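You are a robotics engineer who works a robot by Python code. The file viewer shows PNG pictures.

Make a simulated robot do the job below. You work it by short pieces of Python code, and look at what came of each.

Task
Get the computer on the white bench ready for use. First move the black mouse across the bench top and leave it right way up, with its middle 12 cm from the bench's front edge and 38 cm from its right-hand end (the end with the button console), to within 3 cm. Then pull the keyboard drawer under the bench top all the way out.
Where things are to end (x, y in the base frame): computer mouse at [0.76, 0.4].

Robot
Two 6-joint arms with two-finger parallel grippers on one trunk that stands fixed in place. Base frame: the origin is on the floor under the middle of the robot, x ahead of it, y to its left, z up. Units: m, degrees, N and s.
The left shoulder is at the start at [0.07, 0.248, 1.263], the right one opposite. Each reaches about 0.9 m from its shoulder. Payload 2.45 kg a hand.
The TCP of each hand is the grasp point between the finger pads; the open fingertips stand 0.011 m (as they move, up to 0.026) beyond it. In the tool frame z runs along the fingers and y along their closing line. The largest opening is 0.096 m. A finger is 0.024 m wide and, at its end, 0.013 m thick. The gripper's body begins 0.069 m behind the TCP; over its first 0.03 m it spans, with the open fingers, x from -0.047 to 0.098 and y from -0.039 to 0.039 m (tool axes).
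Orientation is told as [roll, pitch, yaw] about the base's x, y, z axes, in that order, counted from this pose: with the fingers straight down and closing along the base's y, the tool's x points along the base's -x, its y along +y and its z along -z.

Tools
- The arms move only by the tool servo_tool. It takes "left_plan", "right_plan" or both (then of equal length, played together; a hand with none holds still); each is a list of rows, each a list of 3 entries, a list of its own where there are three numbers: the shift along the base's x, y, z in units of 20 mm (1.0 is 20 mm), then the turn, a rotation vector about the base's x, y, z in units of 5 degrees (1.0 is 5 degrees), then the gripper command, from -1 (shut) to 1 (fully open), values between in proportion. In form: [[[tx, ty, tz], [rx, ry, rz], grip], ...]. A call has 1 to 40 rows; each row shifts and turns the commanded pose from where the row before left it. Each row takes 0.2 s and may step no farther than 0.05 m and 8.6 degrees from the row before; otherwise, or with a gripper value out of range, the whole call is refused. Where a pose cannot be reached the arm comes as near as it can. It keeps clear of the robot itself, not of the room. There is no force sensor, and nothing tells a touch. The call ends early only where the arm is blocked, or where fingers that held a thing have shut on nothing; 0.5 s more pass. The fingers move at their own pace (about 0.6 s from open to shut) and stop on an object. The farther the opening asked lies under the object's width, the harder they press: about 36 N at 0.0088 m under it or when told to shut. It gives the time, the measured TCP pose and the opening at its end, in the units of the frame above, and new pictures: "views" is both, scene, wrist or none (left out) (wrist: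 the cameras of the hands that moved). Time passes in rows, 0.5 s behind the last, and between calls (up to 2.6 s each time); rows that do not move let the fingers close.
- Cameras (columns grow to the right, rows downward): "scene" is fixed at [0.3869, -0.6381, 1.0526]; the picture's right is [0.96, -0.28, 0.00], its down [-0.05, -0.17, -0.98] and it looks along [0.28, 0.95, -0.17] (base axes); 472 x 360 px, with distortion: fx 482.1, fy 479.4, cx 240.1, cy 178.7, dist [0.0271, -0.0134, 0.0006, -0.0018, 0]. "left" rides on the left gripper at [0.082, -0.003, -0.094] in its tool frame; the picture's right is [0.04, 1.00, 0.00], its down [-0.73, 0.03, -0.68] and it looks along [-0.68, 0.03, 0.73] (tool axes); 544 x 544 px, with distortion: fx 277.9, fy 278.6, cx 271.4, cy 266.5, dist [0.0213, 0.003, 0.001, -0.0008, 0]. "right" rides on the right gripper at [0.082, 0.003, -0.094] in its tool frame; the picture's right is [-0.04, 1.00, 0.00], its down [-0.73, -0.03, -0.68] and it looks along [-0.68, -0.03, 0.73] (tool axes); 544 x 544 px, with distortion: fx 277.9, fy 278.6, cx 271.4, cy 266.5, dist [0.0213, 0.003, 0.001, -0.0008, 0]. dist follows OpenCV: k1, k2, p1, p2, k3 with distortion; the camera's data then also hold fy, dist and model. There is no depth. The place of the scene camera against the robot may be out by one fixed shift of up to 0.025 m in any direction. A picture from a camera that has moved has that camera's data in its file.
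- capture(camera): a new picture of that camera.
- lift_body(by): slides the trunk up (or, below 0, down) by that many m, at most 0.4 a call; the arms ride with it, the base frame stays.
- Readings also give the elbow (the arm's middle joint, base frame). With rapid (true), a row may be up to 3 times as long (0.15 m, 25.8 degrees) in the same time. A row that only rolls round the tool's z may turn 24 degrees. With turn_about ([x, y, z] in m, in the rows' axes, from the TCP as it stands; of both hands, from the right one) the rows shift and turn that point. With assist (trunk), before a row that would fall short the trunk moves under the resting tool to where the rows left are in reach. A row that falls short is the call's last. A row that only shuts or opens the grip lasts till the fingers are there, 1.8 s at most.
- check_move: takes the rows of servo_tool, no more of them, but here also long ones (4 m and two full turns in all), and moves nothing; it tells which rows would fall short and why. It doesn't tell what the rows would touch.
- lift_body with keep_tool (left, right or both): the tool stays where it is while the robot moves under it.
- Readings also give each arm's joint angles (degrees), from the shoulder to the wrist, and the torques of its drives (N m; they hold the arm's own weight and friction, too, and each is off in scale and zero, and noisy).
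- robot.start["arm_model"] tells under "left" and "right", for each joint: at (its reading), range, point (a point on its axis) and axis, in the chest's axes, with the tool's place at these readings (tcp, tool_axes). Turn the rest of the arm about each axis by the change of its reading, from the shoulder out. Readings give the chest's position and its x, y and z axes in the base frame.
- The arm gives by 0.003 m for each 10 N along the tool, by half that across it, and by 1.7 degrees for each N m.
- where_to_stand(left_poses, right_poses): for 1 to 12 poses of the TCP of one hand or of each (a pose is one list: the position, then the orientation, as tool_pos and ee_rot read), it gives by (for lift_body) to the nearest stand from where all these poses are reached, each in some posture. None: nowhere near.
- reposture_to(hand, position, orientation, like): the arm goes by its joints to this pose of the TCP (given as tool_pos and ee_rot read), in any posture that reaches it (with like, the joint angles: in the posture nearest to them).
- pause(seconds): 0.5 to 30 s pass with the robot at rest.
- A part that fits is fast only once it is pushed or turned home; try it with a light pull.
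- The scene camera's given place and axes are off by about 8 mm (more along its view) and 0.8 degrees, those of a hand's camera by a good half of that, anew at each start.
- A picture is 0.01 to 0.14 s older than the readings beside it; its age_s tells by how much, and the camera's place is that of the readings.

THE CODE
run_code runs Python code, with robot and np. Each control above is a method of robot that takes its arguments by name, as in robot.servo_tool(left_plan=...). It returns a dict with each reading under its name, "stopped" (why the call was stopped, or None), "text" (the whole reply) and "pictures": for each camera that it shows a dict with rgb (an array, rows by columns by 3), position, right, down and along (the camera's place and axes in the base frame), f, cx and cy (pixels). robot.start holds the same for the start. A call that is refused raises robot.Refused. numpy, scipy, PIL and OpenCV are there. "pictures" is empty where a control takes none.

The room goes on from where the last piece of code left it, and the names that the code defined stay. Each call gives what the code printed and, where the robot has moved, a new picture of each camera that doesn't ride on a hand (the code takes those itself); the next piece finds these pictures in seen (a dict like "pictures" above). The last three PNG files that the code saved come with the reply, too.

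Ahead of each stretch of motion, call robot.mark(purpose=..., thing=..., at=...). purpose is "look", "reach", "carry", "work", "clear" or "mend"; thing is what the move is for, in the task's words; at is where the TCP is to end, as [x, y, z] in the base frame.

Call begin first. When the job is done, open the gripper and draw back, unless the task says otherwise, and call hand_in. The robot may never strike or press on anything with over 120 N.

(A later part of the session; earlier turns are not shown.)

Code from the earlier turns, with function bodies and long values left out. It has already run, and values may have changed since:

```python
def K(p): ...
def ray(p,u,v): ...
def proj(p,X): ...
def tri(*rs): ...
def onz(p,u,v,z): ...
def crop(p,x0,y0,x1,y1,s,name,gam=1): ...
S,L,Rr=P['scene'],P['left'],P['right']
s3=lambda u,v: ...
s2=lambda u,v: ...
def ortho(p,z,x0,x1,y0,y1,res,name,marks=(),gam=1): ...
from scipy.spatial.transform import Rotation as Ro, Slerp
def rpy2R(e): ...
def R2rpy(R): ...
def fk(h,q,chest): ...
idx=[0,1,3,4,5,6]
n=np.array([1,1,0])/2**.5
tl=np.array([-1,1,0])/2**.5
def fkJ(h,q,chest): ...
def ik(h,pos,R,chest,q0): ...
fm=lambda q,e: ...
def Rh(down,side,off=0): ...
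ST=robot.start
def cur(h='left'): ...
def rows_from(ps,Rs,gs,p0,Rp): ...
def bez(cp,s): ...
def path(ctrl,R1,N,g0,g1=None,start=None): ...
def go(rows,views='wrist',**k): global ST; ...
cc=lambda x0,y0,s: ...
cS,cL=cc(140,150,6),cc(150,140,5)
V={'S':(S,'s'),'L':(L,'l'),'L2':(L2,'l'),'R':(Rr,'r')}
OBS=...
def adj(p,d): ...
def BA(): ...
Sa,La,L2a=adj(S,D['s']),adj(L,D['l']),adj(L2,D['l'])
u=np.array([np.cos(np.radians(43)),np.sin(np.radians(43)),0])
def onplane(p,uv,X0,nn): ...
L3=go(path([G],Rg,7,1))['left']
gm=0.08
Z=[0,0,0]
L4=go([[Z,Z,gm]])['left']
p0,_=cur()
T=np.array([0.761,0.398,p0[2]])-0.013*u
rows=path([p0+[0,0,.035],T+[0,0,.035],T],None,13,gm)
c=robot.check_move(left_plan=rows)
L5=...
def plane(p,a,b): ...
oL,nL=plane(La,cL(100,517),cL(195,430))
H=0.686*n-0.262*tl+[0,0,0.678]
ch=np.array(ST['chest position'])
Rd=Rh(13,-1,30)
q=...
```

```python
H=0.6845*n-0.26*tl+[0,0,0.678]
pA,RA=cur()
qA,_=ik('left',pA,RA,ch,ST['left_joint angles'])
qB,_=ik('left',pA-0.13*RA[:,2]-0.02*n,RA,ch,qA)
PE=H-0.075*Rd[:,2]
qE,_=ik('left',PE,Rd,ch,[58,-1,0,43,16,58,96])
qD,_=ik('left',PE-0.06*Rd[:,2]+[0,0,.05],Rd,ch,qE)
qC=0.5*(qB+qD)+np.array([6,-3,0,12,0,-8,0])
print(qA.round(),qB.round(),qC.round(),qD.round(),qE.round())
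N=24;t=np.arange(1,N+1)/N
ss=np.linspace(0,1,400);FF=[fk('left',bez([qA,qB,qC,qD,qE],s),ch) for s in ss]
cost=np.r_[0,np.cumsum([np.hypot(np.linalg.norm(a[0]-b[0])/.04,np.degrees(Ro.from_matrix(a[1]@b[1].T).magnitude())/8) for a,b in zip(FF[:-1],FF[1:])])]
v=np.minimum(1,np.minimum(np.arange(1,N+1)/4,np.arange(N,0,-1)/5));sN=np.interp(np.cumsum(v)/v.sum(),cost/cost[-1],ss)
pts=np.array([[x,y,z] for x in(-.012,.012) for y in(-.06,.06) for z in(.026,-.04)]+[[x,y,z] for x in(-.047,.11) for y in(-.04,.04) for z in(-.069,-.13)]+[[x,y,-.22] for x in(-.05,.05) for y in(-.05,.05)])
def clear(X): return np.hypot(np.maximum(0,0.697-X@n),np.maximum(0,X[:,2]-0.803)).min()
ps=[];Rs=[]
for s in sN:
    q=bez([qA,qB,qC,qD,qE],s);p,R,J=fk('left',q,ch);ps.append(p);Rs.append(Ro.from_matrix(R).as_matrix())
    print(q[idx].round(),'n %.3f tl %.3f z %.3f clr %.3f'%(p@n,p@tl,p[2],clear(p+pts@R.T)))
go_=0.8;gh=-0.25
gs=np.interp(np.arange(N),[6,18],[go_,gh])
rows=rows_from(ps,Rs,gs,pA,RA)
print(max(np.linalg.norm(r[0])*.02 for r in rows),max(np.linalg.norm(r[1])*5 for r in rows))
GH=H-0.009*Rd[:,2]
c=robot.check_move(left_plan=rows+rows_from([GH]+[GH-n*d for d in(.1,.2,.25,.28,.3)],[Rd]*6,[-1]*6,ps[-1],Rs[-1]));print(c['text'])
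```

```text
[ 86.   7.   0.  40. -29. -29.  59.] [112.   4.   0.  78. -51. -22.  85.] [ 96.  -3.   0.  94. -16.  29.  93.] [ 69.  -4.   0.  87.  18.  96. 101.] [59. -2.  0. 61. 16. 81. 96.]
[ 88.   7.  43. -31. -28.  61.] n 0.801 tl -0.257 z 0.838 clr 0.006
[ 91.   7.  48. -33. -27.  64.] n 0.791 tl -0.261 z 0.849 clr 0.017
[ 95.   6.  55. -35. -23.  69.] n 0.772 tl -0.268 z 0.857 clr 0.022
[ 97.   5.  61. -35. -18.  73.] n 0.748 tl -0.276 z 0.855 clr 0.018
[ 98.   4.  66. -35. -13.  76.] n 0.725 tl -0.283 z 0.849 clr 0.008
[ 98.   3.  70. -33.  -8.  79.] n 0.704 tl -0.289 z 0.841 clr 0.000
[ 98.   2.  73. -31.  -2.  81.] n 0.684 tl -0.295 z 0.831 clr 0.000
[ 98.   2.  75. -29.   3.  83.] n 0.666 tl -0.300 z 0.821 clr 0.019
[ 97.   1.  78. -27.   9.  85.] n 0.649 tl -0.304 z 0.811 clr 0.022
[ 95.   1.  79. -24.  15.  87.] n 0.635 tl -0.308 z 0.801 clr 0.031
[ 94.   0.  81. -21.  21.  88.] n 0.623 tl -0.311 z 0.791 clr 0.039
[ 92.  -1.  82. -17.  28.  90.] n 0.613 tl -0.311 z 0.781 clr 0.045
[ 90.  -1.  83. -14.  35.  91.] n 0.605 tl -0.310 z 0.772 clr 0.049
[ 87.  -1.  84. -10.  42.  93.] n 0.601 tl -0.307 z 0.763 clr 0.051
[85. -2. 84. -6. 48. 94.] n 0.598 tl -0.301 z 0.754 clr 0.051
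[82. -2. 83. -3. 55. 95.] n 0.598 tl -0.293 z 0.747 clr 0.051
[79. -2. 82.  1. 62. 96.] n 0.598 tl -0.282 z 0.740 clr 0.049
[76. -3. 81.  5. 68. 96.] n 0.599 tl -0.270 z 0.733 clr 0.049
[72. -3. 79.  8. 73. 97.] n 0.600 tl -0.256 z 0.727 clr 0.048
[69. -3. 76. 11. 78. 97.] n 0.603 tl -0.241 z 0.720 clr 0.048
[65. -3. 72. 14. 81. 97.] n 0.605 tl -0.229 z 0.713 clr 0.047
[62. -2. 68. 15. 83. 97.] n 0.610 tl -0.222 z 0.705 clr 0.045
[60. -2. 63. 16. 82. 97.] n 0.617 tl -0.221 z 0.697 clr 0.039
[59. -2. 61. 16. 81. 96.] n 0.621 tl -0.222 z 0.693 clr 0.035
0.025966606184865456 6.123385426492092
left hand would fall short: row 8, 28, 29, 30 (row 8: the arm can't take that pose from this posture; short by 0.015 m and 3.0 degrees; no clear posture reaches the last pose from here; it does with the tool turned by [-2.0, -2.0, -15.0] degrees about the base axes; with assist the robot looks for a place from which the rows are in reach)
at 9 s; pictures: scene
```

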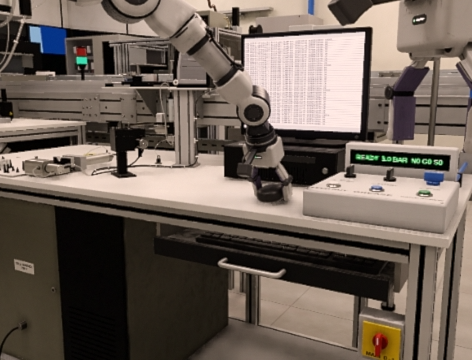

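```python
for down,off in ((13,30),(13,40),(20,45),(30,30),(30,40),(45,30),(45,40),(60,25),(60,35)):
    R=Rh(down,1,off);e=R2rpy(R);o=[]
    q=[58,-1,0,43,-164,-58,96]
    for d in (0,.2,.25,.3):
        p=H-0.009*R[:,2]-n*d
        q,er=ik('left',p,R,ch,q)
        o.append((d,robot.where_to_stand(left_poses=[list(p)+list(e)])['text'],fm(q,er)))
    print(down,off,o)
```

```text
13 30 [(0, 'by: -0.2', '[53, 0, 38, -164, -64, 93]'), (0.2, 'by: -0.1', '[54, -15, 65, -152, -91, 93]'), (0.25, 'by: None', '[53, -19, 66, -149, -95, 93]'), (0.3, 'by: None', '[50, -24, 66, -145, -98, 92]')]
13 40 [(0, 'by: -0.2', '[52, 3, 37, -179, -65, 100]'), (0.2, 'by: -0.1', '[54, -11, 67, -166, -93, 95]'), (0.25, 'by: -0.1', '[52, -16, 69, -162, -97, 94]'), (0.3, 'by: None', '[50, -20, 70, -158, -101, 93]')]
20 45 [(0, 'by: -0.2', '[55, 5, 43, -188, -64, 109]'), (0.2, 'by: -0.1', '[57, -9, 72, -173, -91, 101]'), (0.25, 'by: -0.1', '[56, -14, 75, -169, -95, 100]'), (0.3, 'by: 0.0', '[53, -18, 76, -165, -99, 99]')]
30 30 [(0, 'by: -0.2', '[64, 1, 55, -169, -55, 105]'), (0.2, 'by: -0.1', '[64, -16, 78, -154, -79, 106]'), (0.25, 'by: 0.0', '[63, -21, 80, -149, -83, 106]'), (0.3, 'by: None', '[60, -26, 81, -144, -86, 106]')]
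30 40 [(0, 'by: -0.2', '[62, 5, 53, -185, -58, 114]'), (0.2, 'by: -0.1', '[63, -11, 79, -168, -84, 109]'), (0.25, 'by: -0.1', '[61, -16, 81, -163, -88, 108]'), (0.3, 'by: None', '[59, -21, 82, -158, -91, 108]')]
45 30 [(0, 'by: -0.1', '[71, 4, 61, -179, -42, 118]'), (0.2, 'by: 0.0', '[71, -14, 86, -160, -67, 117]'), (0.25, 'by: 0.0', '[70, -20, 89, -155, -71, 118]'), (0.3, 'by: None', '[68, -26, 90, -150, -74, 119]')]
45 40 [(0, 'by: -0.2', '[68, 7, 58, -195, -48, 129]'), (0.2, 'by: 0.0', '[69, -10, 86, -174, -74, 121]'), (0.25, 'by: 0.0', '[67, -15, 88, -169, -78, 121]'), (0.3, 'by: 0.0', '[65, -21, 90, -163, -82, 121]')]
60 25 [(0, 'by: -0.2', '[75, 5, 61, -187, -24, 131]'), (0.2, 'by: 0.0', '[78, -13, 89, -165, -49, 127]'), (0.25, 'by: 0.0', '[77, -19, 93, -160, -53, 128]'), (0.3, 'by: None', '[76, -26, 95, -155, -57, 130]')]
60 35 [(0, 'by: -0.2', '[73, 8, 60, -206, -33, 146]'), (0.2, 'by: 0.0', '[75, -9, 90, -179, -59, 132]'), (0.25, 'by: 0.0', '[74, -15, 93, -173, -64, 132]'), (0.3, 'by: 0.0', '[73, -21, 96, -167, -67, 133]')]
at 9 s; pictures: scene
```

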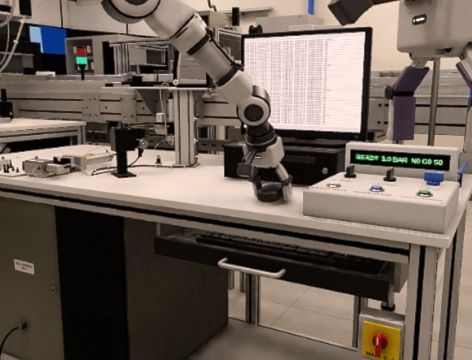

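```python
def approach(R,N=22,back=0.075):
    PE=H-back*R[:,2]
    ctrl=[pA,pA-0.12*RA[:,2],0.62*n-0.25*tl+[0,0,.95],PE-0.05*n-0.06*R[:,2]+[0,0,.03],PE]
    v=np.minimum(1,np.minimum(np.arange(1,N+1)/4,np.arange(N,0,-1)/5));s=np.cumsum(v)/v.sum()
    sr=np.clip((s-.12)/.83,0,1);sr=sr*sr*(3-2*sr)*.5+sr*.5
    return [bez(ctrl,x) for x in s],list(Slerp([0,1],Ro.from_matrix([RA,R]))(sr).as_matrix())
ds=[.1,.2,.22,.24,.26,.28,.3,.32]
for side in (1,-1):
  for down,off in ((13,20),(13,28),(13,40),(30,20),(30,30),(30,40),(45,20),(45,30),(60,0),(60,15),(60,25)):
    R=Rh(down,side,off);ps,Rs=approach(R);g=H-0.009*R[:,2]
    ps=ps+[g]+[g-n*d for d in ds];Rs=Rs+[R]*9
    print(side,down,off,robot.check_move(left_plan=rows_from(ps,Rs,[0]*40,pA,RA))['text'][:230])
```

```text
1 13 20 left hand would fall short: row 26, 27, 28, 29, 30, 31 (row 26: the arm would meet the robot's body; short by 0.006 m and 0.0 degrees; no clear posture reaches the last pose from here; it does with the tool turned by [-5.0, -5.0, 
1 13 28 left hand would fall short: row 28, 29, 30, 31 (row 28: the arm would meet the robot's body; short by 0.022 m and 0.0 degrees; no clear posture reaches the last pose from here; it does with the tool turned by [-5.0, -5.0, -29.0] d
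1 13 40 left hand would fall short: row 17, 18, 19, 20, 21, 22, 23, 24, 25, 30, 31 (row 17: joint 4 at its end (1 is at the shoulder); short by 0.017 m and 6.0 degrees; no clear posture reaches the last pose from here; it does with the to
1 30 20 left hand would fall short: row 27, 28, 29, 30, 31 (row 27: the arm would meet the robot's body; short by 0.013 m and 0.0 degrees; no clear posture reaches the last pose from here; it does with the tool turned by [-11.0, -11.0, -2
1 30 30 left hand would fall short: row 19, 20, 21, 22, 23, 24, 29, 30, 31 (row 19: joint 4 at its end (1 is at the shoulder); short by 0.018 m and 4.0 degrees; no clear posture reaches the last pose from here; it does with the tool turne
1 30 40 left hand would fall short: row 15, 16, 17, 18, 19, 20, 21, 22, 23, 24, 25, 26, 30, 31 (row 15: joint 4 at its end (1 is at the shoulder); short by 0.007 m and 3.0 degrees; no clear posture reaches the last pose from here; it does
1 45 20 left hand would fall short: row 28, 29, 30, 31 (row 28: joint 2 at its end (1 is at the shoulder); short by 0.014 m and 0.0 degrees; no clear posture reaches the last pose from here; it does with the tool turned by [-15.0, -15.0, 
1 45 30 left hand would fall short: row 16, 17, 18, 19, 20, 21, 22, 23, 24, 30, 31 (row 16: joint 4 at its end (1 is at the shoulder); short by 0.01 m and 4.0 degrees; no clear posture reaches the last pose from here; it does with the too
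1 60 0 left hand would fall short: row 27, 28, 29, 30, 31 (row 27: joint 2 at its end (1 is at the shoulder); short by 0.015 m and 0.0 degrees; no clear posture reaches the last pose from here; it does with the tool turned by [-28.0, 2.0
1 60 15 left hand would fall short: row 28, 29, 30, 31 (row 28: joint 2 at its end (1 is at the shoulder); short by 0.005 m and 0.0 degrees; no clear posture reaches the last pose from here; it does with the tool turned by [-18.0, 23.0, -
1 60 25 left hand would fall short: row 15, 16, 17, 18, 19, 20, 21, 22, 23, 24, 25, 30, 31 (row 15: joint 4 at its end (1 is at the shoulder); short by 0.01 m and 4.0 degrees; no clear posture reaches the last pose from here; it does with
-1 13 20 left hand would fall short: row 8, 9, 10, 11, 12, 13, 14, 15, 16, 17, 18, 19, 20, 21, 22, 23, 24, 25, 26, 27, 28, 29, 30, 31 (row 8: joint 6 at its end (1 is at the shoulder); short by 0.015 m and 5.0 degrees; no clear posture rea
-1 13 28 left hand would fall short: row 8, 9, 10, 11, 12, 13, 14, 15, 16, 17, 18, 19, 20, 21, 22, 23, 24, 25, 26, 27, 28, 29, 30, 31 (row 8: joint 6 at its end (1 is at the shoulder); short by 0.016 m and 5.0 degrees; no clear posture rea
-1 13 40 left hand would fall short: row 8, 9, 10, 11, 12, 13, 14, 15, 16, 17, 18, 19, 20, 21, 22, 23, 24, 25, 26, 27, 28, 29, 30, 31 (row 8: joint 6 at its end (1 is at the shoulder); short by 0.017 m and 5.0 degrees; no clear posture rea
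-1 30 20 left hand would fall short: row 8, 9, 10, 11, 12, 13, 14, 15, 16, 17, 18, 19, 20, 21, 22, 23, 24, 25, 26, 27, 28, 29, 30, 31 (row 8: joint 6 at its end (1 is at the shoulder); short by 0.004 m and 1.0 degrees; no clear posture rea
-1 30 30 left hand would fall short: row 8, 9, 10, 11, 12, 13, 14, 15, 16, 17, 18, 19, 20, 21, 22, 23, 24, 25, 26, 27, 28, 29, 30, 31 (row 8: joint 6 at its end (1 is at the shoulder); short by 0.006 m and 2.0 degrees; no clear posture rea
-1 30 40 left hand would fall short: row 8, 9, 10, 11, 12, 13, 14, 15, 16, 17, 18, 19, 20, 21, 22, 23, 24, 25, 26, 27, 28, 29, 30, 31 (row 8: joint 6 at its end (1 is at the shoulder); short by 0.007 m and 2.0 degrees; no clear posture rea
-1 45 20 left hand would fall short: row 9, 10, 11, 12, 13, 14, 15, 16, 17, 18, 19, 20, 21, 22, 23, 24, 25, 26, 27, 28, 29, 30, 31 (row 9: joint 6 at its end (1 is at the shoulder); short by 0.009 m and 3.0 degrees; no clear posture reache
-1 45 30 left hand would fall short: row 9, 10, 11, 12, 13, 14, 15, 16, 17, 18, 19, 20, 21, 22, 23, 24, 25, 26, 27, 28, 29, 30, 31 (row 9: joint 6 at its end (1 is at the shoulder); short by 0.011 m and 4.0 degrees; no clear posture reache
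-1 60 0 left hand would fall short: row 12, 13, 14, 15, 16, 17, 18, 19, 20, 21, 22, 23, 24, 25, 26, 27, 28, 29, 30, 31 (row 12: joint 6 at its end (1 is at the shoulder); short by 0.018 m and 8.0 degrees; no clear posture reaches the last
-1 60 15 left hand would fall short: row 11, 12, 13, 14, 15, 16, 17, 18, 19, 20, 21, 22, 23, 24, 25, 26, 27, 28, 29, 30, 31 (row 11: joint 6 at its end (1 is at the shoulder); short by 0.018 m and 8.0 degrees; no clear posture reaches the 
-1 60 25 left hand would fall short: row 10, 11, 12, 13, 14, 15, 16, 17, 18, 19, 20, 21, 22, 23, 24, 25, 26, 27, 28, 29, 30, 31 (row 10: joint 6 at its end (1 is at the shoulder); short by 0.008 m and 3.0 degrees; no clear posture reaches
at 9 s; pictures: scene
```

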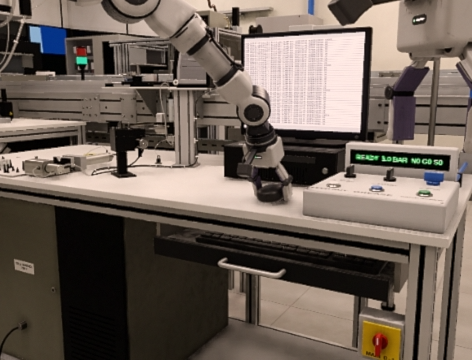

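```python
H=0.6845*n-0.228*tl+[0,0,0.678]
ds=[.2,.22,.24,.26,.28,.3,.32,.34]
import re
for down,off in ((20,24),(28,20),(28,23),(35,20),(35,22),(45,17)):
  for dz in (0,.09):
    R=Rh(down,1,off);ps,Rs=approach(R);g=H-0.011*R[:,2]
    ps=ps+[g]+[g-n*d-[0,0,dz] for d in ds];Rs=Rs+[R]*9
    q,e=ik('left',g,R,ch,[58,-1,0,43,-164,-58,96])
    print(down,off,dz,fm(q,e),robot.check_move(left_plan=rows_from(ps,Rs,[0]*40,pA,RA))['text'][27:170])
```

```text
20 24 0 [60, 1, 54, -160, -65, 96]  row 27, 28, 29, 30, 31 (row 27: the arm would meet the robot's body; short by 0.015 m and 0.0 degrees; no clear posture reaches the last pose 
20 24 0.09 [60, 1, 54, -160, -65, 96]  row 27, 28, 29, 30, 31 (row 27: the arm would meet the robot's body; short by 0.022 m and 0.0 degrees; no clear posture reaches the last pose 
28 20 0 [65, 0, 59, -156, -58, 98]  row 27, 28, 29, 30, 31 (row 27: the arm would meet the robot's body; short by 0.02 m and 0.0 degrees; no clear posture reaches the last pose f
28 20 0.09 [65, 0, 59, -156, -58, 98]  row 27, 28, 29, 30, 31 (row 27: the arm would meet the robot's body; short by 0.014 m and 0.0 degrees; no clear posture reaches the last pose 
28 23 0 [65, 1, 60, -161, -59, 100]  row 27, 28, 29, 30, 31 (row 27: the arm would meet the robot's body; short by 0.011 m and 0.0 degrees; no clear posture reaches the last pose 
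28 23 0.09 [65, 1, 60, -161, -59, 100]  row 27, 28, 29, 30, 31 (row 27: the arm would meet the robot's body; short by 0.004 m and 0.0 degrees; no clear posture reaches the last pose 
35 20 0 [69, 1, 63, -159, -52, 101]  row 27, 28, 29, 30, 31 (row 27: the arm would meet the robot's body; short by 0.012 m and 0.0 degrees; no clear posture reaches the last pose 
35 20 0.09 [69, 1, 63, -159, -52, 101]  row 28, 29, 30, 31 (row 28: the arm would meet the robot's body; short by 0.019 m and 0.0 degrees; no clear posture reaches the last pose from
35 22 0 [69, 2, 64, -162, -53, 104]  row 27, 28, 29, 30, 31 (row 27: the arm would meet the robot's body; short by 0.007 m and 0.0 degrees; no clear posture reaches the last pose 
35 22 0.09 [69, 2, 64, -162, -53, 104]  row 28, 29, 30, 31 (row 28: the arm would meet the robot's body; short by 0.013 m and 0.0 degrees; no clear posture reaches the last pose from
45 17 0 [74, 2, 66, -158, -40, 103]  row 27, 28, 29, 30, 31 (row 27: joint 2 at its end (1 is at the shoulder); short by 0.009 m and 0.0 degrees; no clear posture reaches the last
45 17 0.09 [74, 2, 66, -158, -40, 103]  row 28, 29, 30, 31 (row 28: the arm would meet the robot's body; short by 0.006 m and 0.0 degrees; no clear posture reaches the last pose from
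at 9 s; pictures: scene
```

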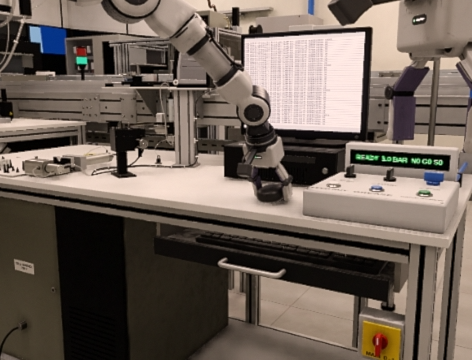

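```python
H=0.6845*n-0.24*tl+[0,0,0.678]
Rd=Rh(28,1,22)
ps,Rs=approach(Rd,N=22,back=0.08)
q=qA
MT=pA+0.013*u;MT[2]=.82
for p,R in zip(ps,Rs):
    q,e=ik('left',p,R,ch,q);X=p+pts@R.T
    print(fm(q,e),'n %.3f tl %.3f z %.3f clr %.3f lowest %.3f turn %.0f'%(p@n,p@tl,p[2],clear(X),X[:,2].min(),np.degrees(Ro.from_matrix(R@RA.T).magnitude())))
gh=-0.3
gs=np.interp(np.arange(22),[7,19],[go_,gh])
rows=[[Z,Z,go_]]+rows_from(ps,Rs,gs,pA,RA)
print(max(np.linalg.norm(r[0])*.02 for r in rows),max(np.linalg.norm(r[1])*5 for r in rows))
print(robot.check_move(left_plan=rows)['text'])
```

```text
[88, 7, 43, -31, -28, 61] n 0.802 tl -0.255 z 0.837 clr 0.005 lowest 0.808 turn 0
[91, 7, 48, -33, -27, 64] n 0.795 tl -0.255 z 0.847 clr 0.016 lowest 0.819 turn 0
[95, 7, 54, -38, -25, 68] n 0.785 tl -0.254 z 0.862 clr 0.030 lowest 0.833 turn 0
[99, 6, 62, -44, -23, 75] n 0.769 tl -0.253 z 0.878 clr 0.046 lowest 0.849 turn 1
[102, 4, 69, -57, -21, 86] n 0.752 tl -0.252 z 0.890 clr 0.056 lowest 0.859 turn 5
[105, 3, 76, -72, -21, 98] n 0.733 tl -0.250 z 0.898 clr 0.061 lowest 0.864 turn 11
[107, 0, 82, -88, -22, 110] n 0.713 tl -0.248 z 0.901 clr 0.061 lowest 0.864 turn 17
[108, -2, 87, -102, -25, 121] n 0.693 tl -0.244 z 0.901 clr 0.059 lowest 0.860 turn 24
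[107, -5, 92, -113, -29, 129] n 0.673 tl -0.241 z 0.896 clr 0.062 lowest 0.851 turn 32
[106, -7, 96, -121, -35, 133] n 0.654 tl -0.236 z 0.888 clr 0.068 lowest 0.839 turn 40
[104, -9, 99, -127, -41, 135] n 0.636 tl -0.232 z 0.877 clr 0.076 lowest 0.824 turn 48
[101, -11, 101, -132, -48, 135] n 0.619 tl -0.227 z 0.862 clr 0.075 lowest 0.806 turn 56
[98, -12, 102, -136, -54, 132] n 0.605 tl -0.222 z 0.845 clr 0.071 lowest 0.785 turn 65
[93, -12, 101, -139, -61, 129] n 0.594 tl -0.217 z 0.826 clr 0.066 lowest 0.764 turn 72
[89, -11, 100, -142, -66, 124] n 0.586 tl -0.213 z 0.805 clr 0.062 lowest 0.742 turn 80
[84, -10, 97, -146, -71, 119] n 0.583 tl -0.209 z 0.785 clr 0.060 lowest 0.719 turn 87
[80, -8, 93, -149, -74, 114] n 0.583 tl -0.207 z 0.764 clr 0.058 lowest 0.698 turn 93
[77, -6, 89, -153, -75, 109] n 0.589 tl -0.206 z 0.744 clr 0.053 lowest 0.678 turn 98
[74, -5, 85, -156, -74, 106] n 0.598 tl -0.206 z 0.730 clr 0.045 lowest 0.664 turn 102
[73, -4, 82, -157, -73, 104] n 0.607 tl -0.208 z 0.721 clr 0.036 lowest 0.654 turn 102
[72, -3, 79, -157, -71, 104] n 0.615 tl -0.209 z 0.715 clr 0.029 lowest 0.649 turn 102
[71, -3, 78, -158, -71, 103] n 0.619 tl -0.210 z 0.713 clr 0.025 lowest 0.646 turn 102
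0.022682182294538708 8.335762658966136
every row is in reach
at 9 s; pictures: scene
```

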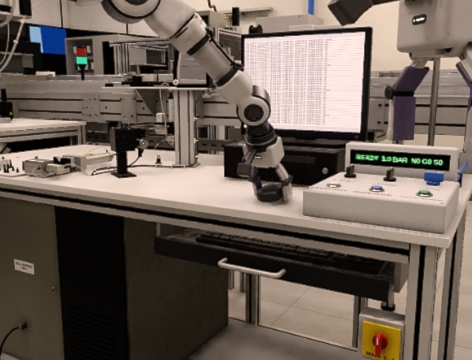

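```python
robot.mark(purpose='clear',thing='black mouse',at=ps[3].tolist())
L6=go(rows[:5])['left']
print(ST['left_opening'])
if ST['stopped'] is None:
    robot.mark(purpose='reach',thing='keyboard drawer handle',at=(H-0.01*Rd[:,2]).tolist())
    p1,R1=cur()
    L7=go(rows_from(ps[4:],Rs[4:],gs[4:],p1,R1))['left']
    crop(L7,0,0,544,544,2,'left.png',.7)
crop(L6,0,0,544,544,1,'a.png',.8)
S7=robot.capture(camera='scene')['pictures']['scene']
crop(S7,130,160,330,320,5,'c.png',.6)
```

```text
stopped None {'time': 11.2, 'left_tool_pos': [0.7218, 0.363, 0.8784], 'left_ee_rot': [0.5, -25.6, 41.8], 'left_opening': 0.087, 'left_joint angles': [100.7, 5.7, 0.0, 64.5, -48.5, -22.0, 79.5], 'left_joint torques': [24.16, 1.37, 0.69, -5.03, -0.71, 0.38, -0.05], 'left_elbow': [0.4421, 0.2863, 1.3019], "left joints allow a turn about the tool's z of": [250.0, -90.0], 'chest position': [0.0064, 0.0004, 1.2626]}
0.087
stopped None {'time': 15.1, 'left_tool_pos': [0.5868, 0.2902, 0.7142], 'left_ee_rot': [63.9, -10.1, -64.4], 'left_opening': 0.0337, 'left_joint angles': [72.2, -2.9, 0.0, 79.6, -157.4, -71.7, 103.7], 'left_joint torques': [19.04, 0.5, 0.8, 0.36, -0.51, -0.82, -0.02], 'left_elbow': [0.4187, 0.2287, 1.1194], "left joints allow a turn about the tool's z of": [270.0, -60.0], 'chest position': [0.0058, -0.0, 1.2626]}
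at 15 s; pictures: scene, left.png, a.png, c.png
```

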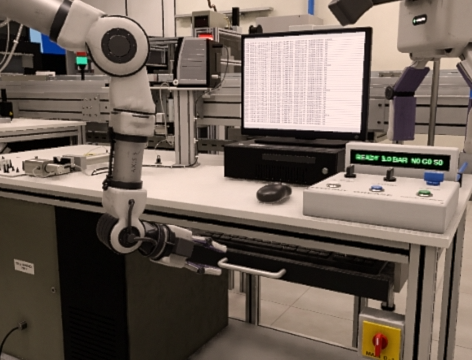

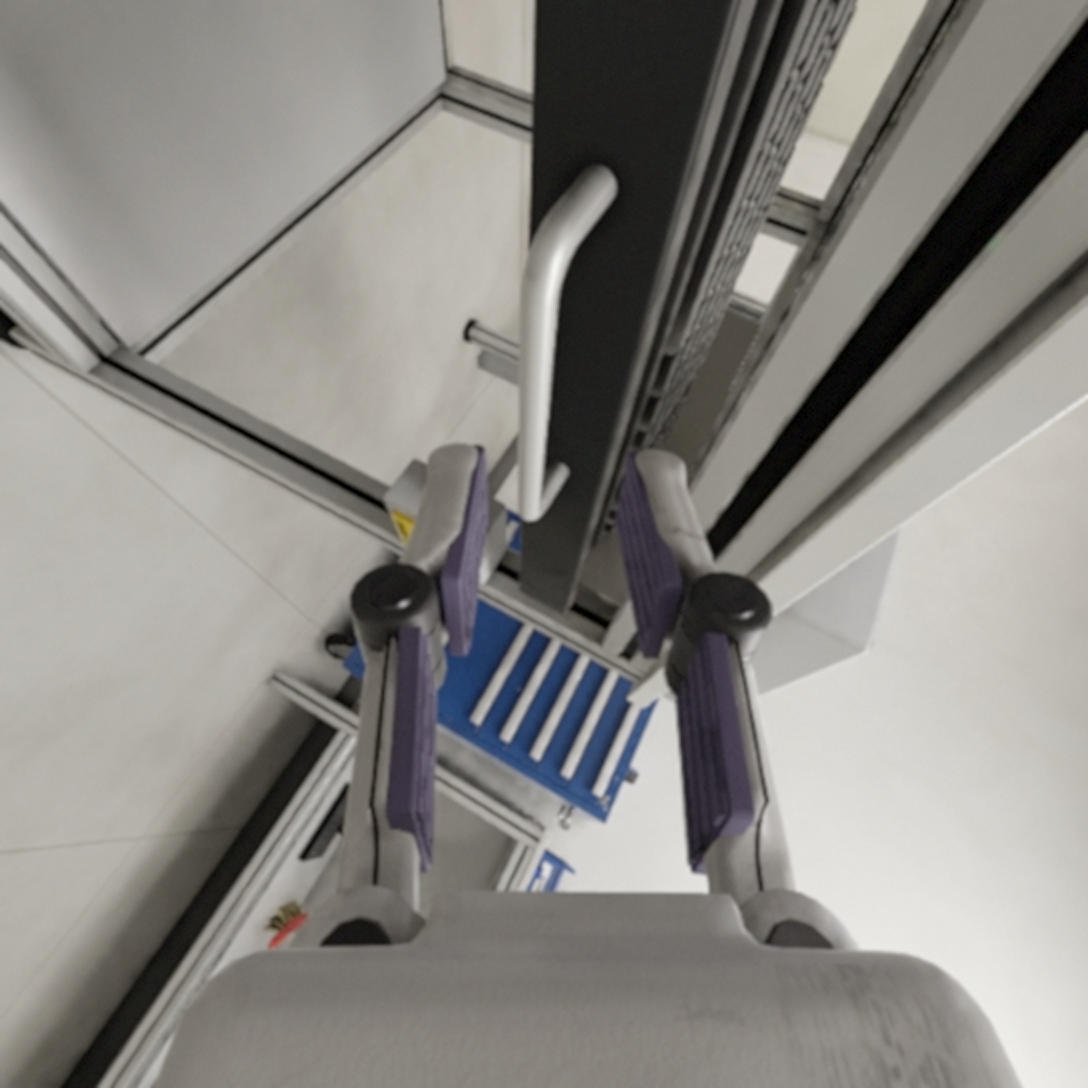

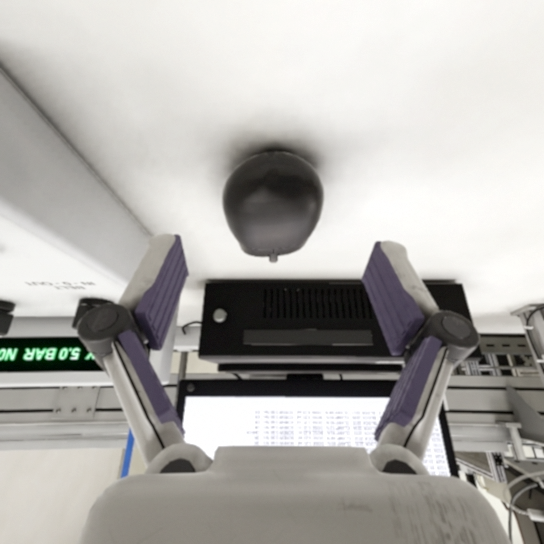

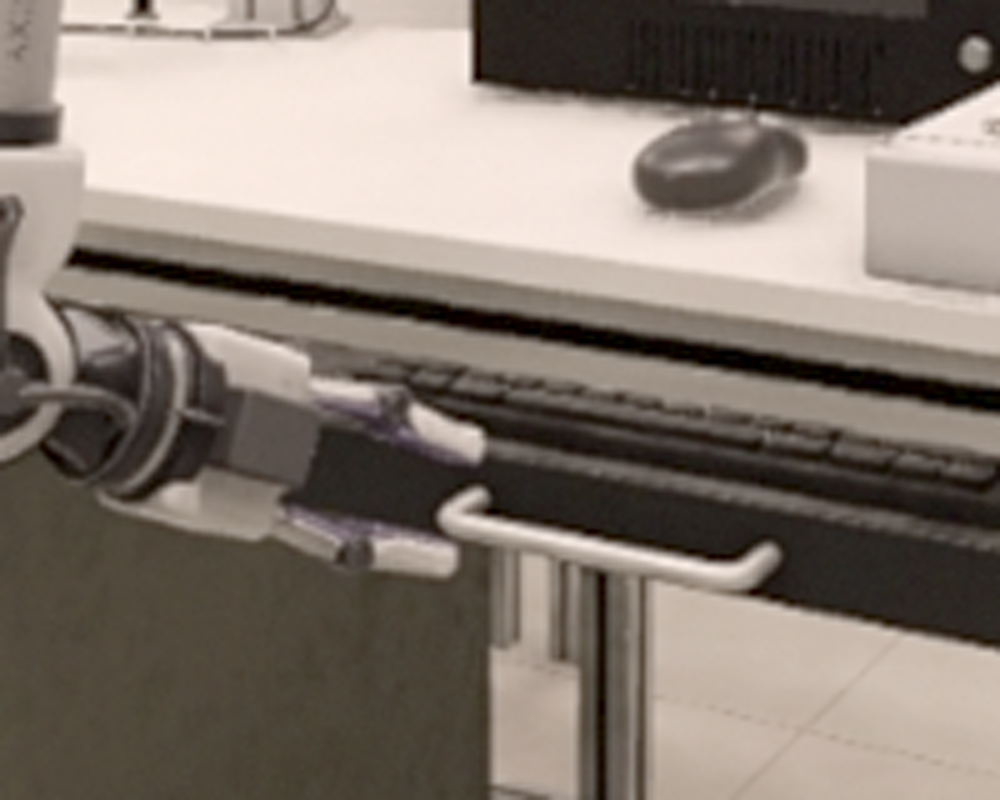

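```python
V['L7']=(L7,'l');V['L6']=(L6,'l');V['L5']=(L5,'l');V['L3']=(L3,'l')
OBS['hroot']['L7']=s2(599,185)
OBS['hroot2']={'L7':s2(562,471),'S':cS(866,724)}
OBS['dbr']={'L7':s2(520,589),'S':cc(140,205,5)(1237,482)}
OBS['dtr']={'L7':s2(564,611),'S':cc(140,205,5)(1242,378)}
OBS['btn']['L5']=s2(417,712);OBS['btn']['L6']=(219,316)
OBS['dv3']['L5']=s2(474,748);OBS['dv4']['L5']=s2(472,785)
OBS['dv1']['L3']=s2(336,746);OBS['dv2']['L3']=s2(331,789)
OBS['pctl']['L3']=s2(602,823);OBS['pcbl']['L3']=s2(596,627);OBS['pcbl']['L5']=s2(992,639);OBS['pctl']['L5']=s2(1048,826)
D,XP=BA()
Sa,La,L7a=adj(S,D['s']),adj(L,D['l']),adj(L7,D['l'])
for k in('hroot','hroot2','dbr','dtr','dbl'):print(k,XP[k]@n,XP[k]@tl,XP[k][2])
pl=[plane(La,cL(100,517),cL(195,430)),plane(Sa,cS(520,691),cS(800,752)),plane(L7a,s2(541,300),s2(531,490))]
A=np.array([x[1] for x in pl]+[tl]);b=np.array([x[0]@x[1] for x in pl]+[-.24]);W=np.array([1,.6,3,5])
Hn=np.linalg.lstsq(A*W[:,None],b*W,rcond=None)[0];print(Hn,Hn@n,A@Hn-b,H)
p1,R1=cur();print('in tool',(Hn-p1)@R1)
print('mouse',onz(Sa,*cc(130,160,5)(720,162),0.8175),tri(ray(Sa,*cc(130,160,5)(720,162)),ray(adj(L6,D['l']),273,212)))
```

```text
rms 0.5441688867993147 2.3726783463286516 [-0.0044  0.0021  0.0127 -0.008  -0.0054 -0.0013 -0.0041 -0.0095  0.0014
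 -0.0011  0.0101  0.0059 -0.0013 -0.0013 -0.003   0.0006  0.0007  0.0009
  0.0118]
pcbl [0.7118 0.6848 0.8082]
pctl [0.7128 0.6861 0.8957]
pctr [0.9468 0.4579 0.8936]
pcbr [0.9385 0.4576 0.81  ]
btn [0.9203 0.4667 0.8502]
dv1 [0.8006 0.5992 0.8648]
dv2 [0.7983 0.5981 0.8826]
dv3 [0.9054 0.4918 0.8653]
dv4 [0.9061 0.4923 0.882 ]
lab [0.7628 0.6869 0.8996]
lab2 [0.7994 0.6511 0.8996]
wheel [0.6401 0.5802 0.8358]
wb [0.8376 0.255  0.8572]
hroot [0.6386 0.3698 0.6764]
dbl [0.4951 0.5156 0.6563]
gb [0.9639 0.1348 0.8595]
yel1 [0.8631 0.1582 0.6016]
yel2 [0.9133 0.1084 0.6006]
hroot2 [0.7384 0.2699 0.6777]
dbr [0.8899 0.1224 0.6548]
dtr [0.8902 0.1234 0.6963]
hroot 0.7130958252111332 -0.1900859640068694 0.676422663806601
hroot2 0.7129502994785628 -0.3312657392572711 0.6777393244146968
dbr 0.7158301512220496 -0.5426909248175483 0.6548199055779368
dtr 0.7166688199792275 -0.5422198138697836 0.6962700179583313
dbl 0.7146253688121902 0.014481823937287613 0.6562922097370846
[0.65045016 0.31103883 0.67748986] 0.6798753870679813 [-3.67876196e-06  2.11452866e-04 -8.72349180e-06 -5.06089486e-08] [0.65372022 0.31430896 0.678     ]
in tool [-0.00213649 -0.00461282  0.07620624]
mouse [0.7604 0.3992 0.8175] (array([0.7557, 0.3916, 0.8176]), [0.0024, 0.0024])
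at 15 s; pictures: none, as the robot has not moved
```

```python
H=Hn;GH=H-0.010*Rd[:,2]
robot.mark(purpose='reach',thing='keyboard drawer handle',at=GH.tolist())
rows=path([GH],Rd,7,gh,-0.45)+[[Z,Z,-1]]
c=robot.check_move(left_plan=rows);print(c['text'])
if 'every row' in c['text']:
    L8=go(rows)['left'];print(GH)
    crop(L8,0,0,544,544,2,'left.png',.7)
    S8=robot.capture(camera='scene')['pictures']['scene']
    crop(S8,130,160,330,320,5,'c.png',.6)
```

```text
every row is in reach
stopped None {'time': 17.5, 'left_tool_pos': [0.6418, 0.3081, 0.6825], 'left_ee_rot': [64.0, -10.2, -64.8], 'left_opening': 0.0097, 'left_joint angles': [65.7, -0.5, 0.0, 59.7, -158.1, -59.1, 98.7], 'left_joint torques': [17.83, 0.73, 1.01, -0.4, -0.63, -0.22, -0.11], 'left_elbow': [0.4018, 0.2464, 1.0781], "left joints allow a turn about the tool's z of": [270.0, -70.0], 'chest position': [0.004, -0.0, 1.2616]}
[0.64201253 0.30789894 0.68184273]
at 18 s; pictures: scene, left.png, c.png
```

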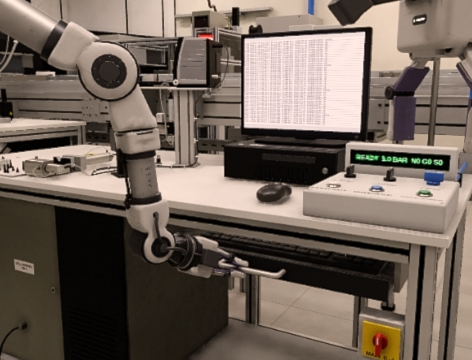

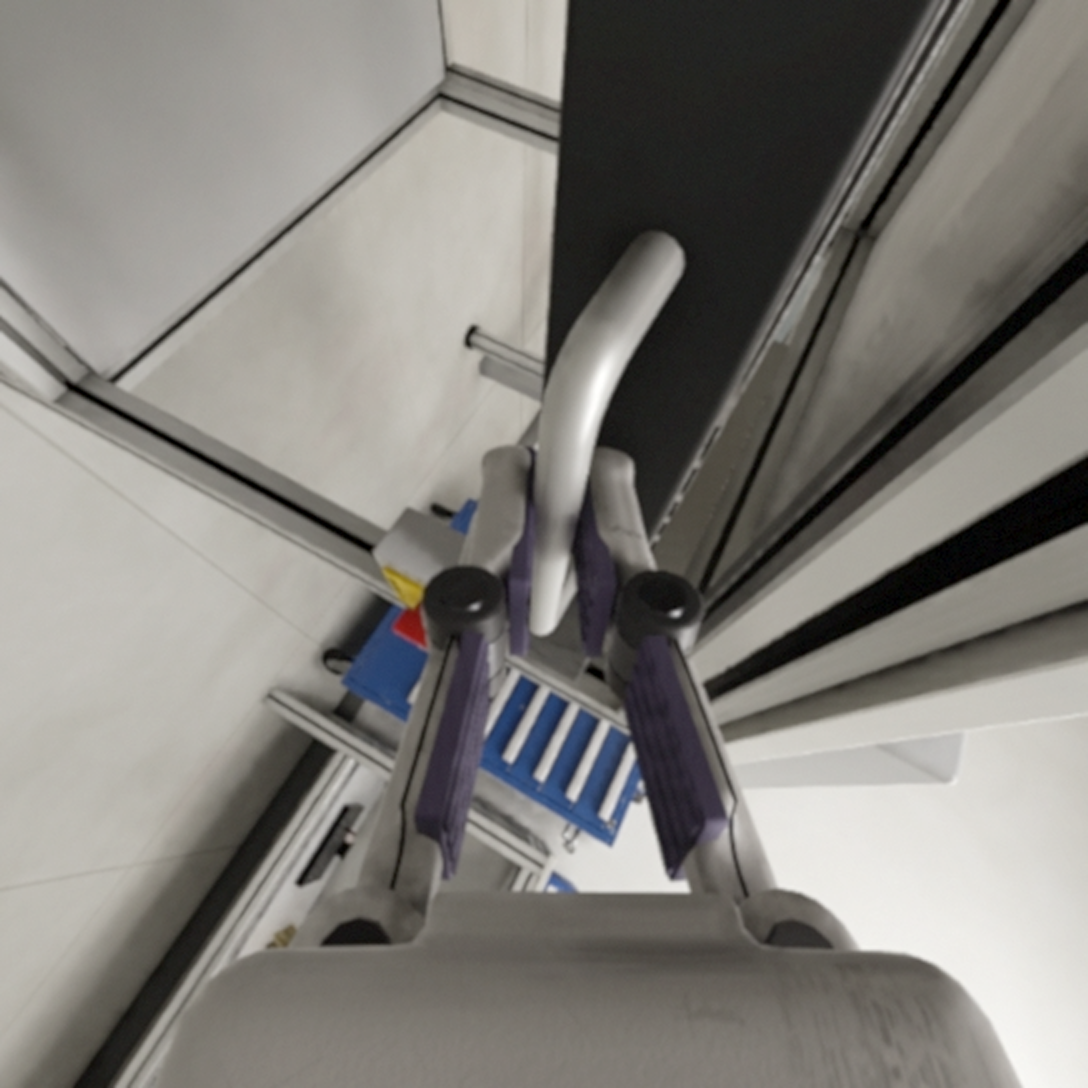

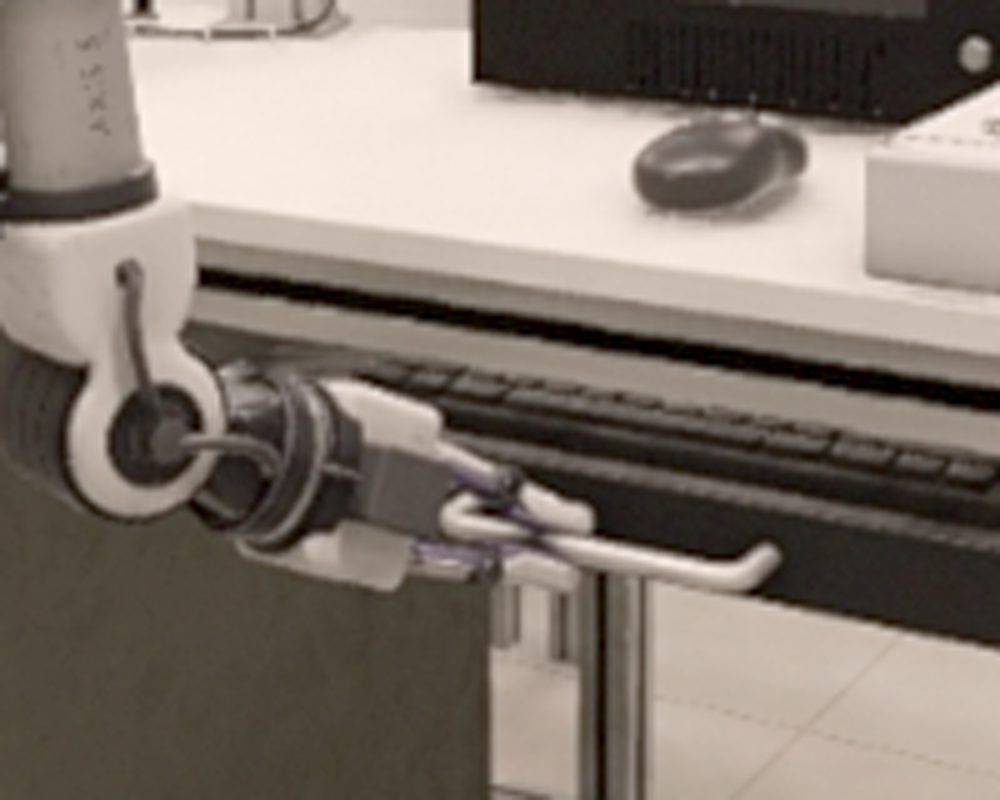

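```python
pG,RG=cur();tq0=np.array(ST['left_joint torques'])
robot.mark(purpose='work',thing='keyboard drawer',at=(pG-0.16*n).tolist())
def pull(d,N):
    t=np.arange(N+1)/N;s=np.diff(0.5-0.5*np.cos(np.pi*t))
    return [[(-n*d*x/.02).tolist(),Z,-1] for x in s]
def report(Lp,cmd):
    p,R=cur();print('commanded',cmd,'pulled %.4f side %.4f dz %.4f'%((pG-p)@n,(p-pG)@tl,p[2]-pG[2]),'turn',np.degrees(Ro.from_matrix(R@RG.T).as_rotvec()).round(2))
    crop(Lp,0,0,544,544,2,'left.png',.7)
    Sx=robot.capture(camera='scene')['pictures']['scene'];crop(Sx,40,170,472,360,3,'c.png',.55)
    Rx=robot.capture(camera='right')['pictures']['right'];crop(Rx,244,0,544,300,3,'r.png',.6)
    return Sx,Rx
L9=go(pull(0.16,12))['left'];S9,R9=report(L9,.16)
```

```text
stopped None {'time': 20.3, 'left_tool_pos': [0.5299, 0.1953, 0.6813], 'left_ee_rot': [63.9, -10.1, -64.5], 'left_opening': 0.0097, 'left_joint angles': [65.3, -14.3, 0.0, 77.2, -146.3, -77.2, 102.7], 'left_joint torques': [14.69, -3.09, 0.93, 0.7, -1.26, -0.22, -0.19], 'left_elbow': [0.3871, 0.1539, 1.0856], "left joints allow a turn about the tool's z of": [270.0, -70.0], 'chest position': [0.0038, -0.0001, 1.2617]}
commanded 0.16 pulled 0.1589 side -0.0006 dz -0.0012 turn [0.05 0.13 0.28]
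at 20 s; pictures: scene, left.png, c.png, r.png
```

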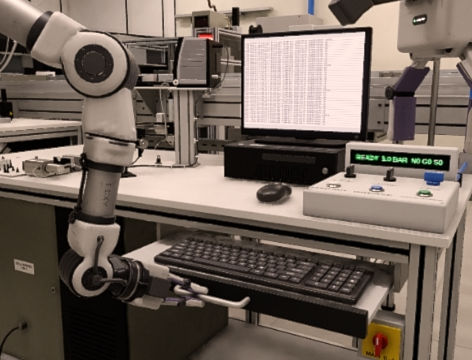

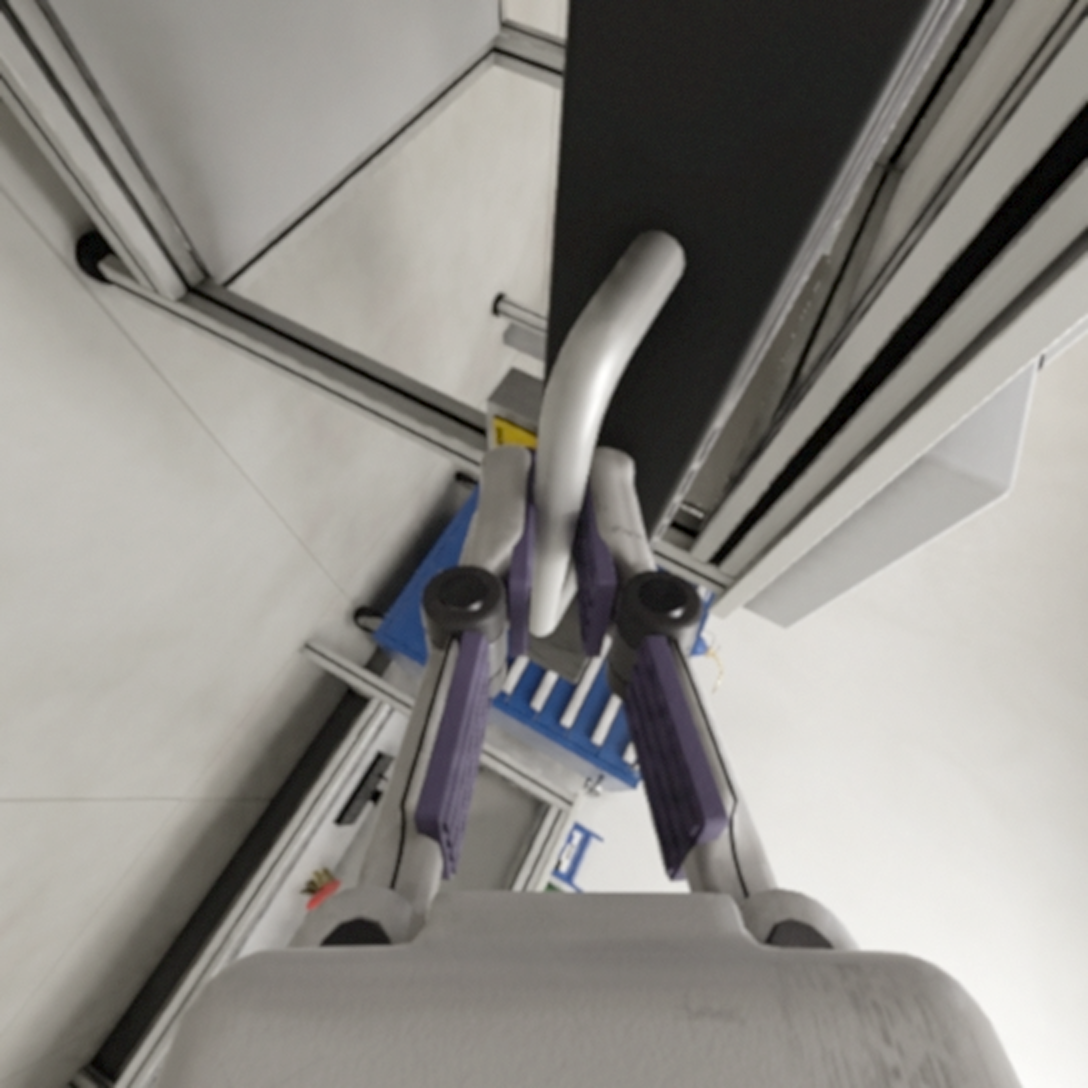

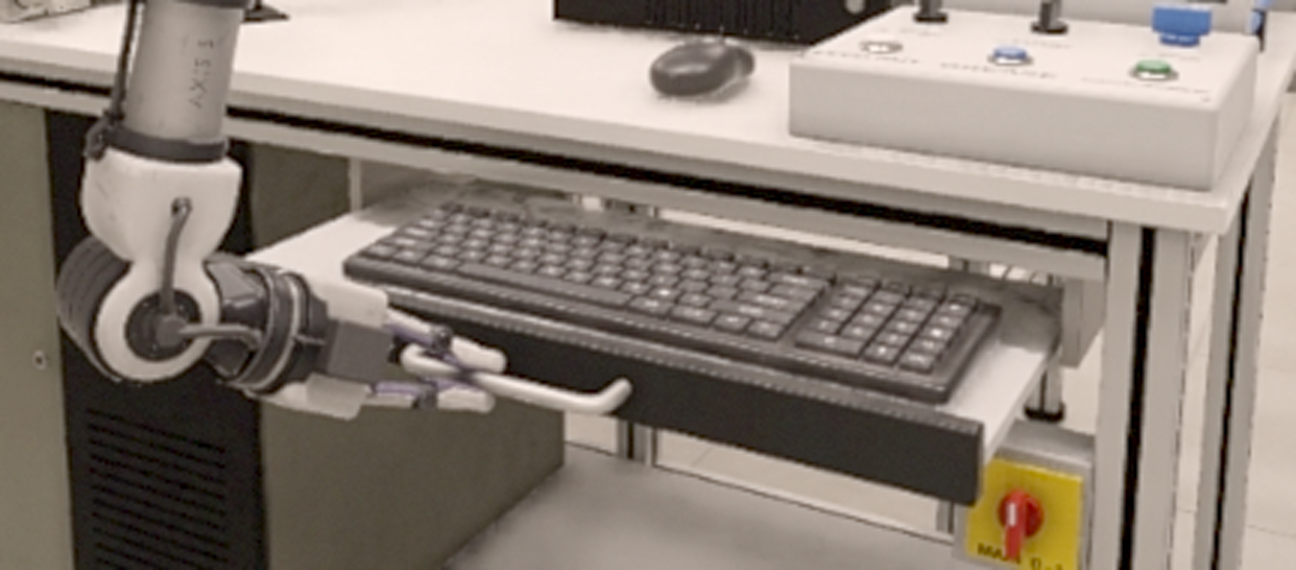

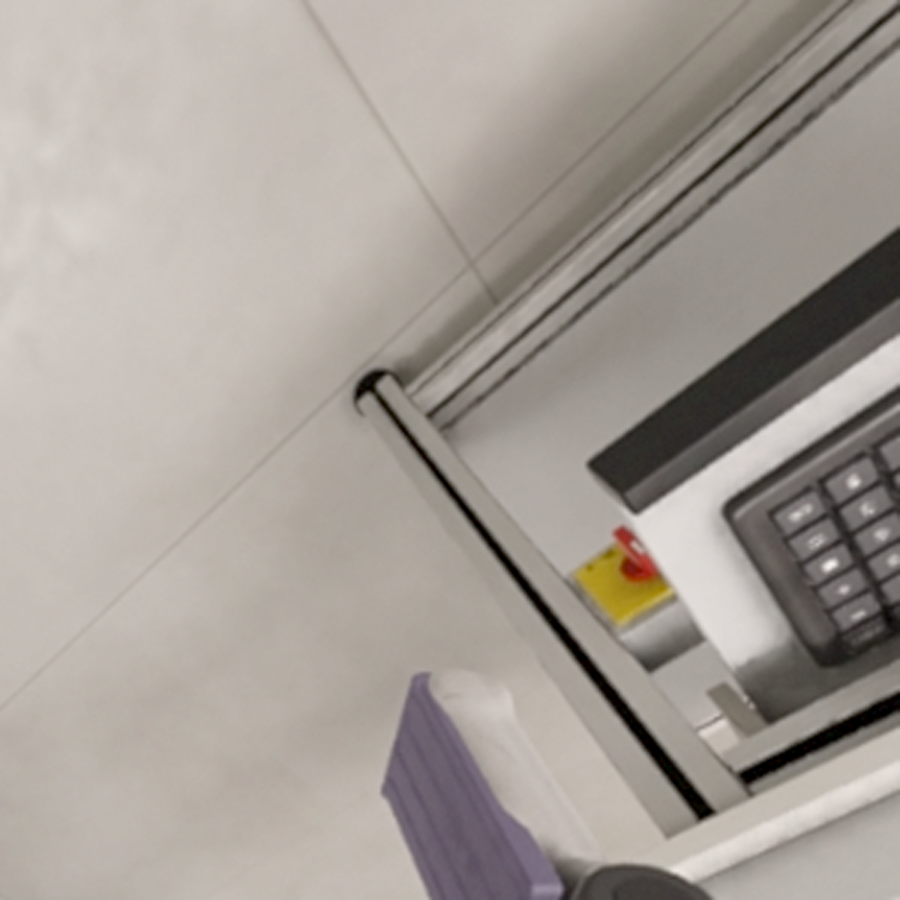

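```python
c9=cc(40,170,3)
for z in (.67,.68):
    print(z,[(round(onz(Sa,*c9(*q),z)@n,3),round(onz(Sa,*c9(*q),z)@tl,3)) for q in [(1030,285),(720,226),(470,182),(355,212),(1058,340),(260,253)]])
for q in [(1070,364),(1100,330)]:
    X=onplane(Sa,c9(*q),-.55*tl,tl);print(X,X@n)
rows=[[(-n*.5).tolist(),Z,-1]]*14
print(robot.check_move(left_plan=rows)['text'])
```

```text
0.67 [(np.float64(0.867), np.float64(-0.5)), (np.float64(0.881), np.float64(-0.245)), (np.float64(0.888), np.float64(0.007)), (np.float64(0.766), np.float64(0.043)), (np.float64(0.772), np.float64(-0.54)), (np.float64(0.647), np.float64(0.041))]
0.68 [(np.float64(0.84), np.float64(-0.506)), (np.float64(0.854), np.float64(-0.258)), (np.float64(0.86), np.float64(-0.012)), (np.float64(0.741), np.float64(0.023)), (np.float64(0.747), np.float64(-0.545)), (np.float64(0.626), np.float64(0.021))]
[0.92913697 0.15131951 0.65815816] 0.7639981048488886
[1.00652994 0.22871248 0.64274137] 0.8734482910926928
left hand would fall short: row 8, 9, 10, 11, 12, 13, 14 (row 8: the arm would meet the robot's body; short by 0.005 m and 0.0 degrees; no clear posture reaches the last pose from here; it does with the tool turned by [-10.0, -10.0, -26.0] degrees about the base axes; with assist the robot looks for a place from which the rows are in reach)
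at 20 s; pictures: scene
```

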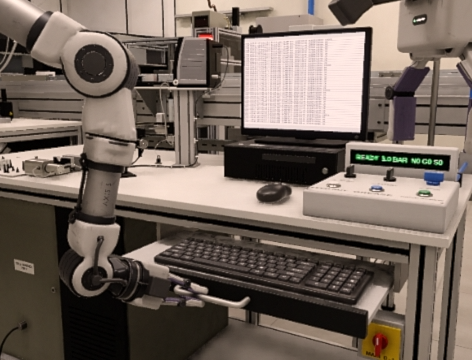

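```python
cmd=.16
robot.mark(purpose='work',thing='keyboard drawer',at=(pG-0.228*n).tolist())
for tgt in (.188,.208,.228):
    L9=go(pull(tgt-cmd,3))['left'];cmd=tgt
    lag=cmd-(pG-cur()[0])@n;print(cmd,'lag',lag)
    if lag>.003 or ST['stopped']:break
S9,R9=report(L9,cmd)
```

```text
stopped None {'time': 21.3, 'left_tool_pos': [0.5092, 0.176, 0.682], 'left_ee_rot': [63.9, -10.1, -64.5], 'left_opening': 0.0097, 'left_joint angles': [64.6, -17.1, 0.0, 78.7, -143.8, -79.5, 103.4], 'left_joint torques': [15.62, -4.12, 1.02, 1.11, -1.2, -0.68, -0.14], 'left_elbow': [0.3771, 0.1347, 1.0803], "left joints allow a turn about the tool's z of": [270.0, -60.0], 'chest position': [0.0038, -0.0003, 1.2615]}
0.188 lag 0.0008288350199208427
stopped None {'time': 22.4, 'left_tool_pos': [0.4942, 0.1617, 0.6821], 'left_ee_rot': [63.9, -10.1, -64.5], 'left_opening': 0.0097, 'left_joint angles': [63.9, -19.1, 0.0, 79.3, -141.9, -80.9, 103.7], 'left_joint torques': [12.73, -3.73, 1.01, 1.51, -1.17, 0.19, -0.16], 'left_elbow': [0.37, 0.127, 1.0787], "left joints allow a turn about the tool's z of": [270.0, -60.0], 'chest position': [0.0048, -0.0004, 1.2631]}
0.208 lag 0.0001106063311550054
stopped None {'time': 23.3, 'left_tool_pos': [0.4807, 0.1462, 0.6822], 'left_ee_rot': [63.9, -10.1, -64.5], 'left_opening': 0.0097, 'left_joint angles': [63.2, -21.2, 0.0, 80.1, -140.0, -82.4, 104.1], 'left_joint torques': [13.2, -3.97, 0.86, 1.41, -1.12, -0.23, -0.16], 'left_elbow': [0.369, 0.1117, 1.0765], "left joints allow a turn about the tool's z of": [270.0, -60.0], 'chest position': [0.0048, -0.0013, 1.2622]}
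0.228 lag -0.0003954903232548379
commanded 0.228 pulled 0.2284 side -0.0006 dz -0.0003 turn [0.05 0.13 0.28]
at 23 s; pictures: scene, left.png, c.png, r.png
```

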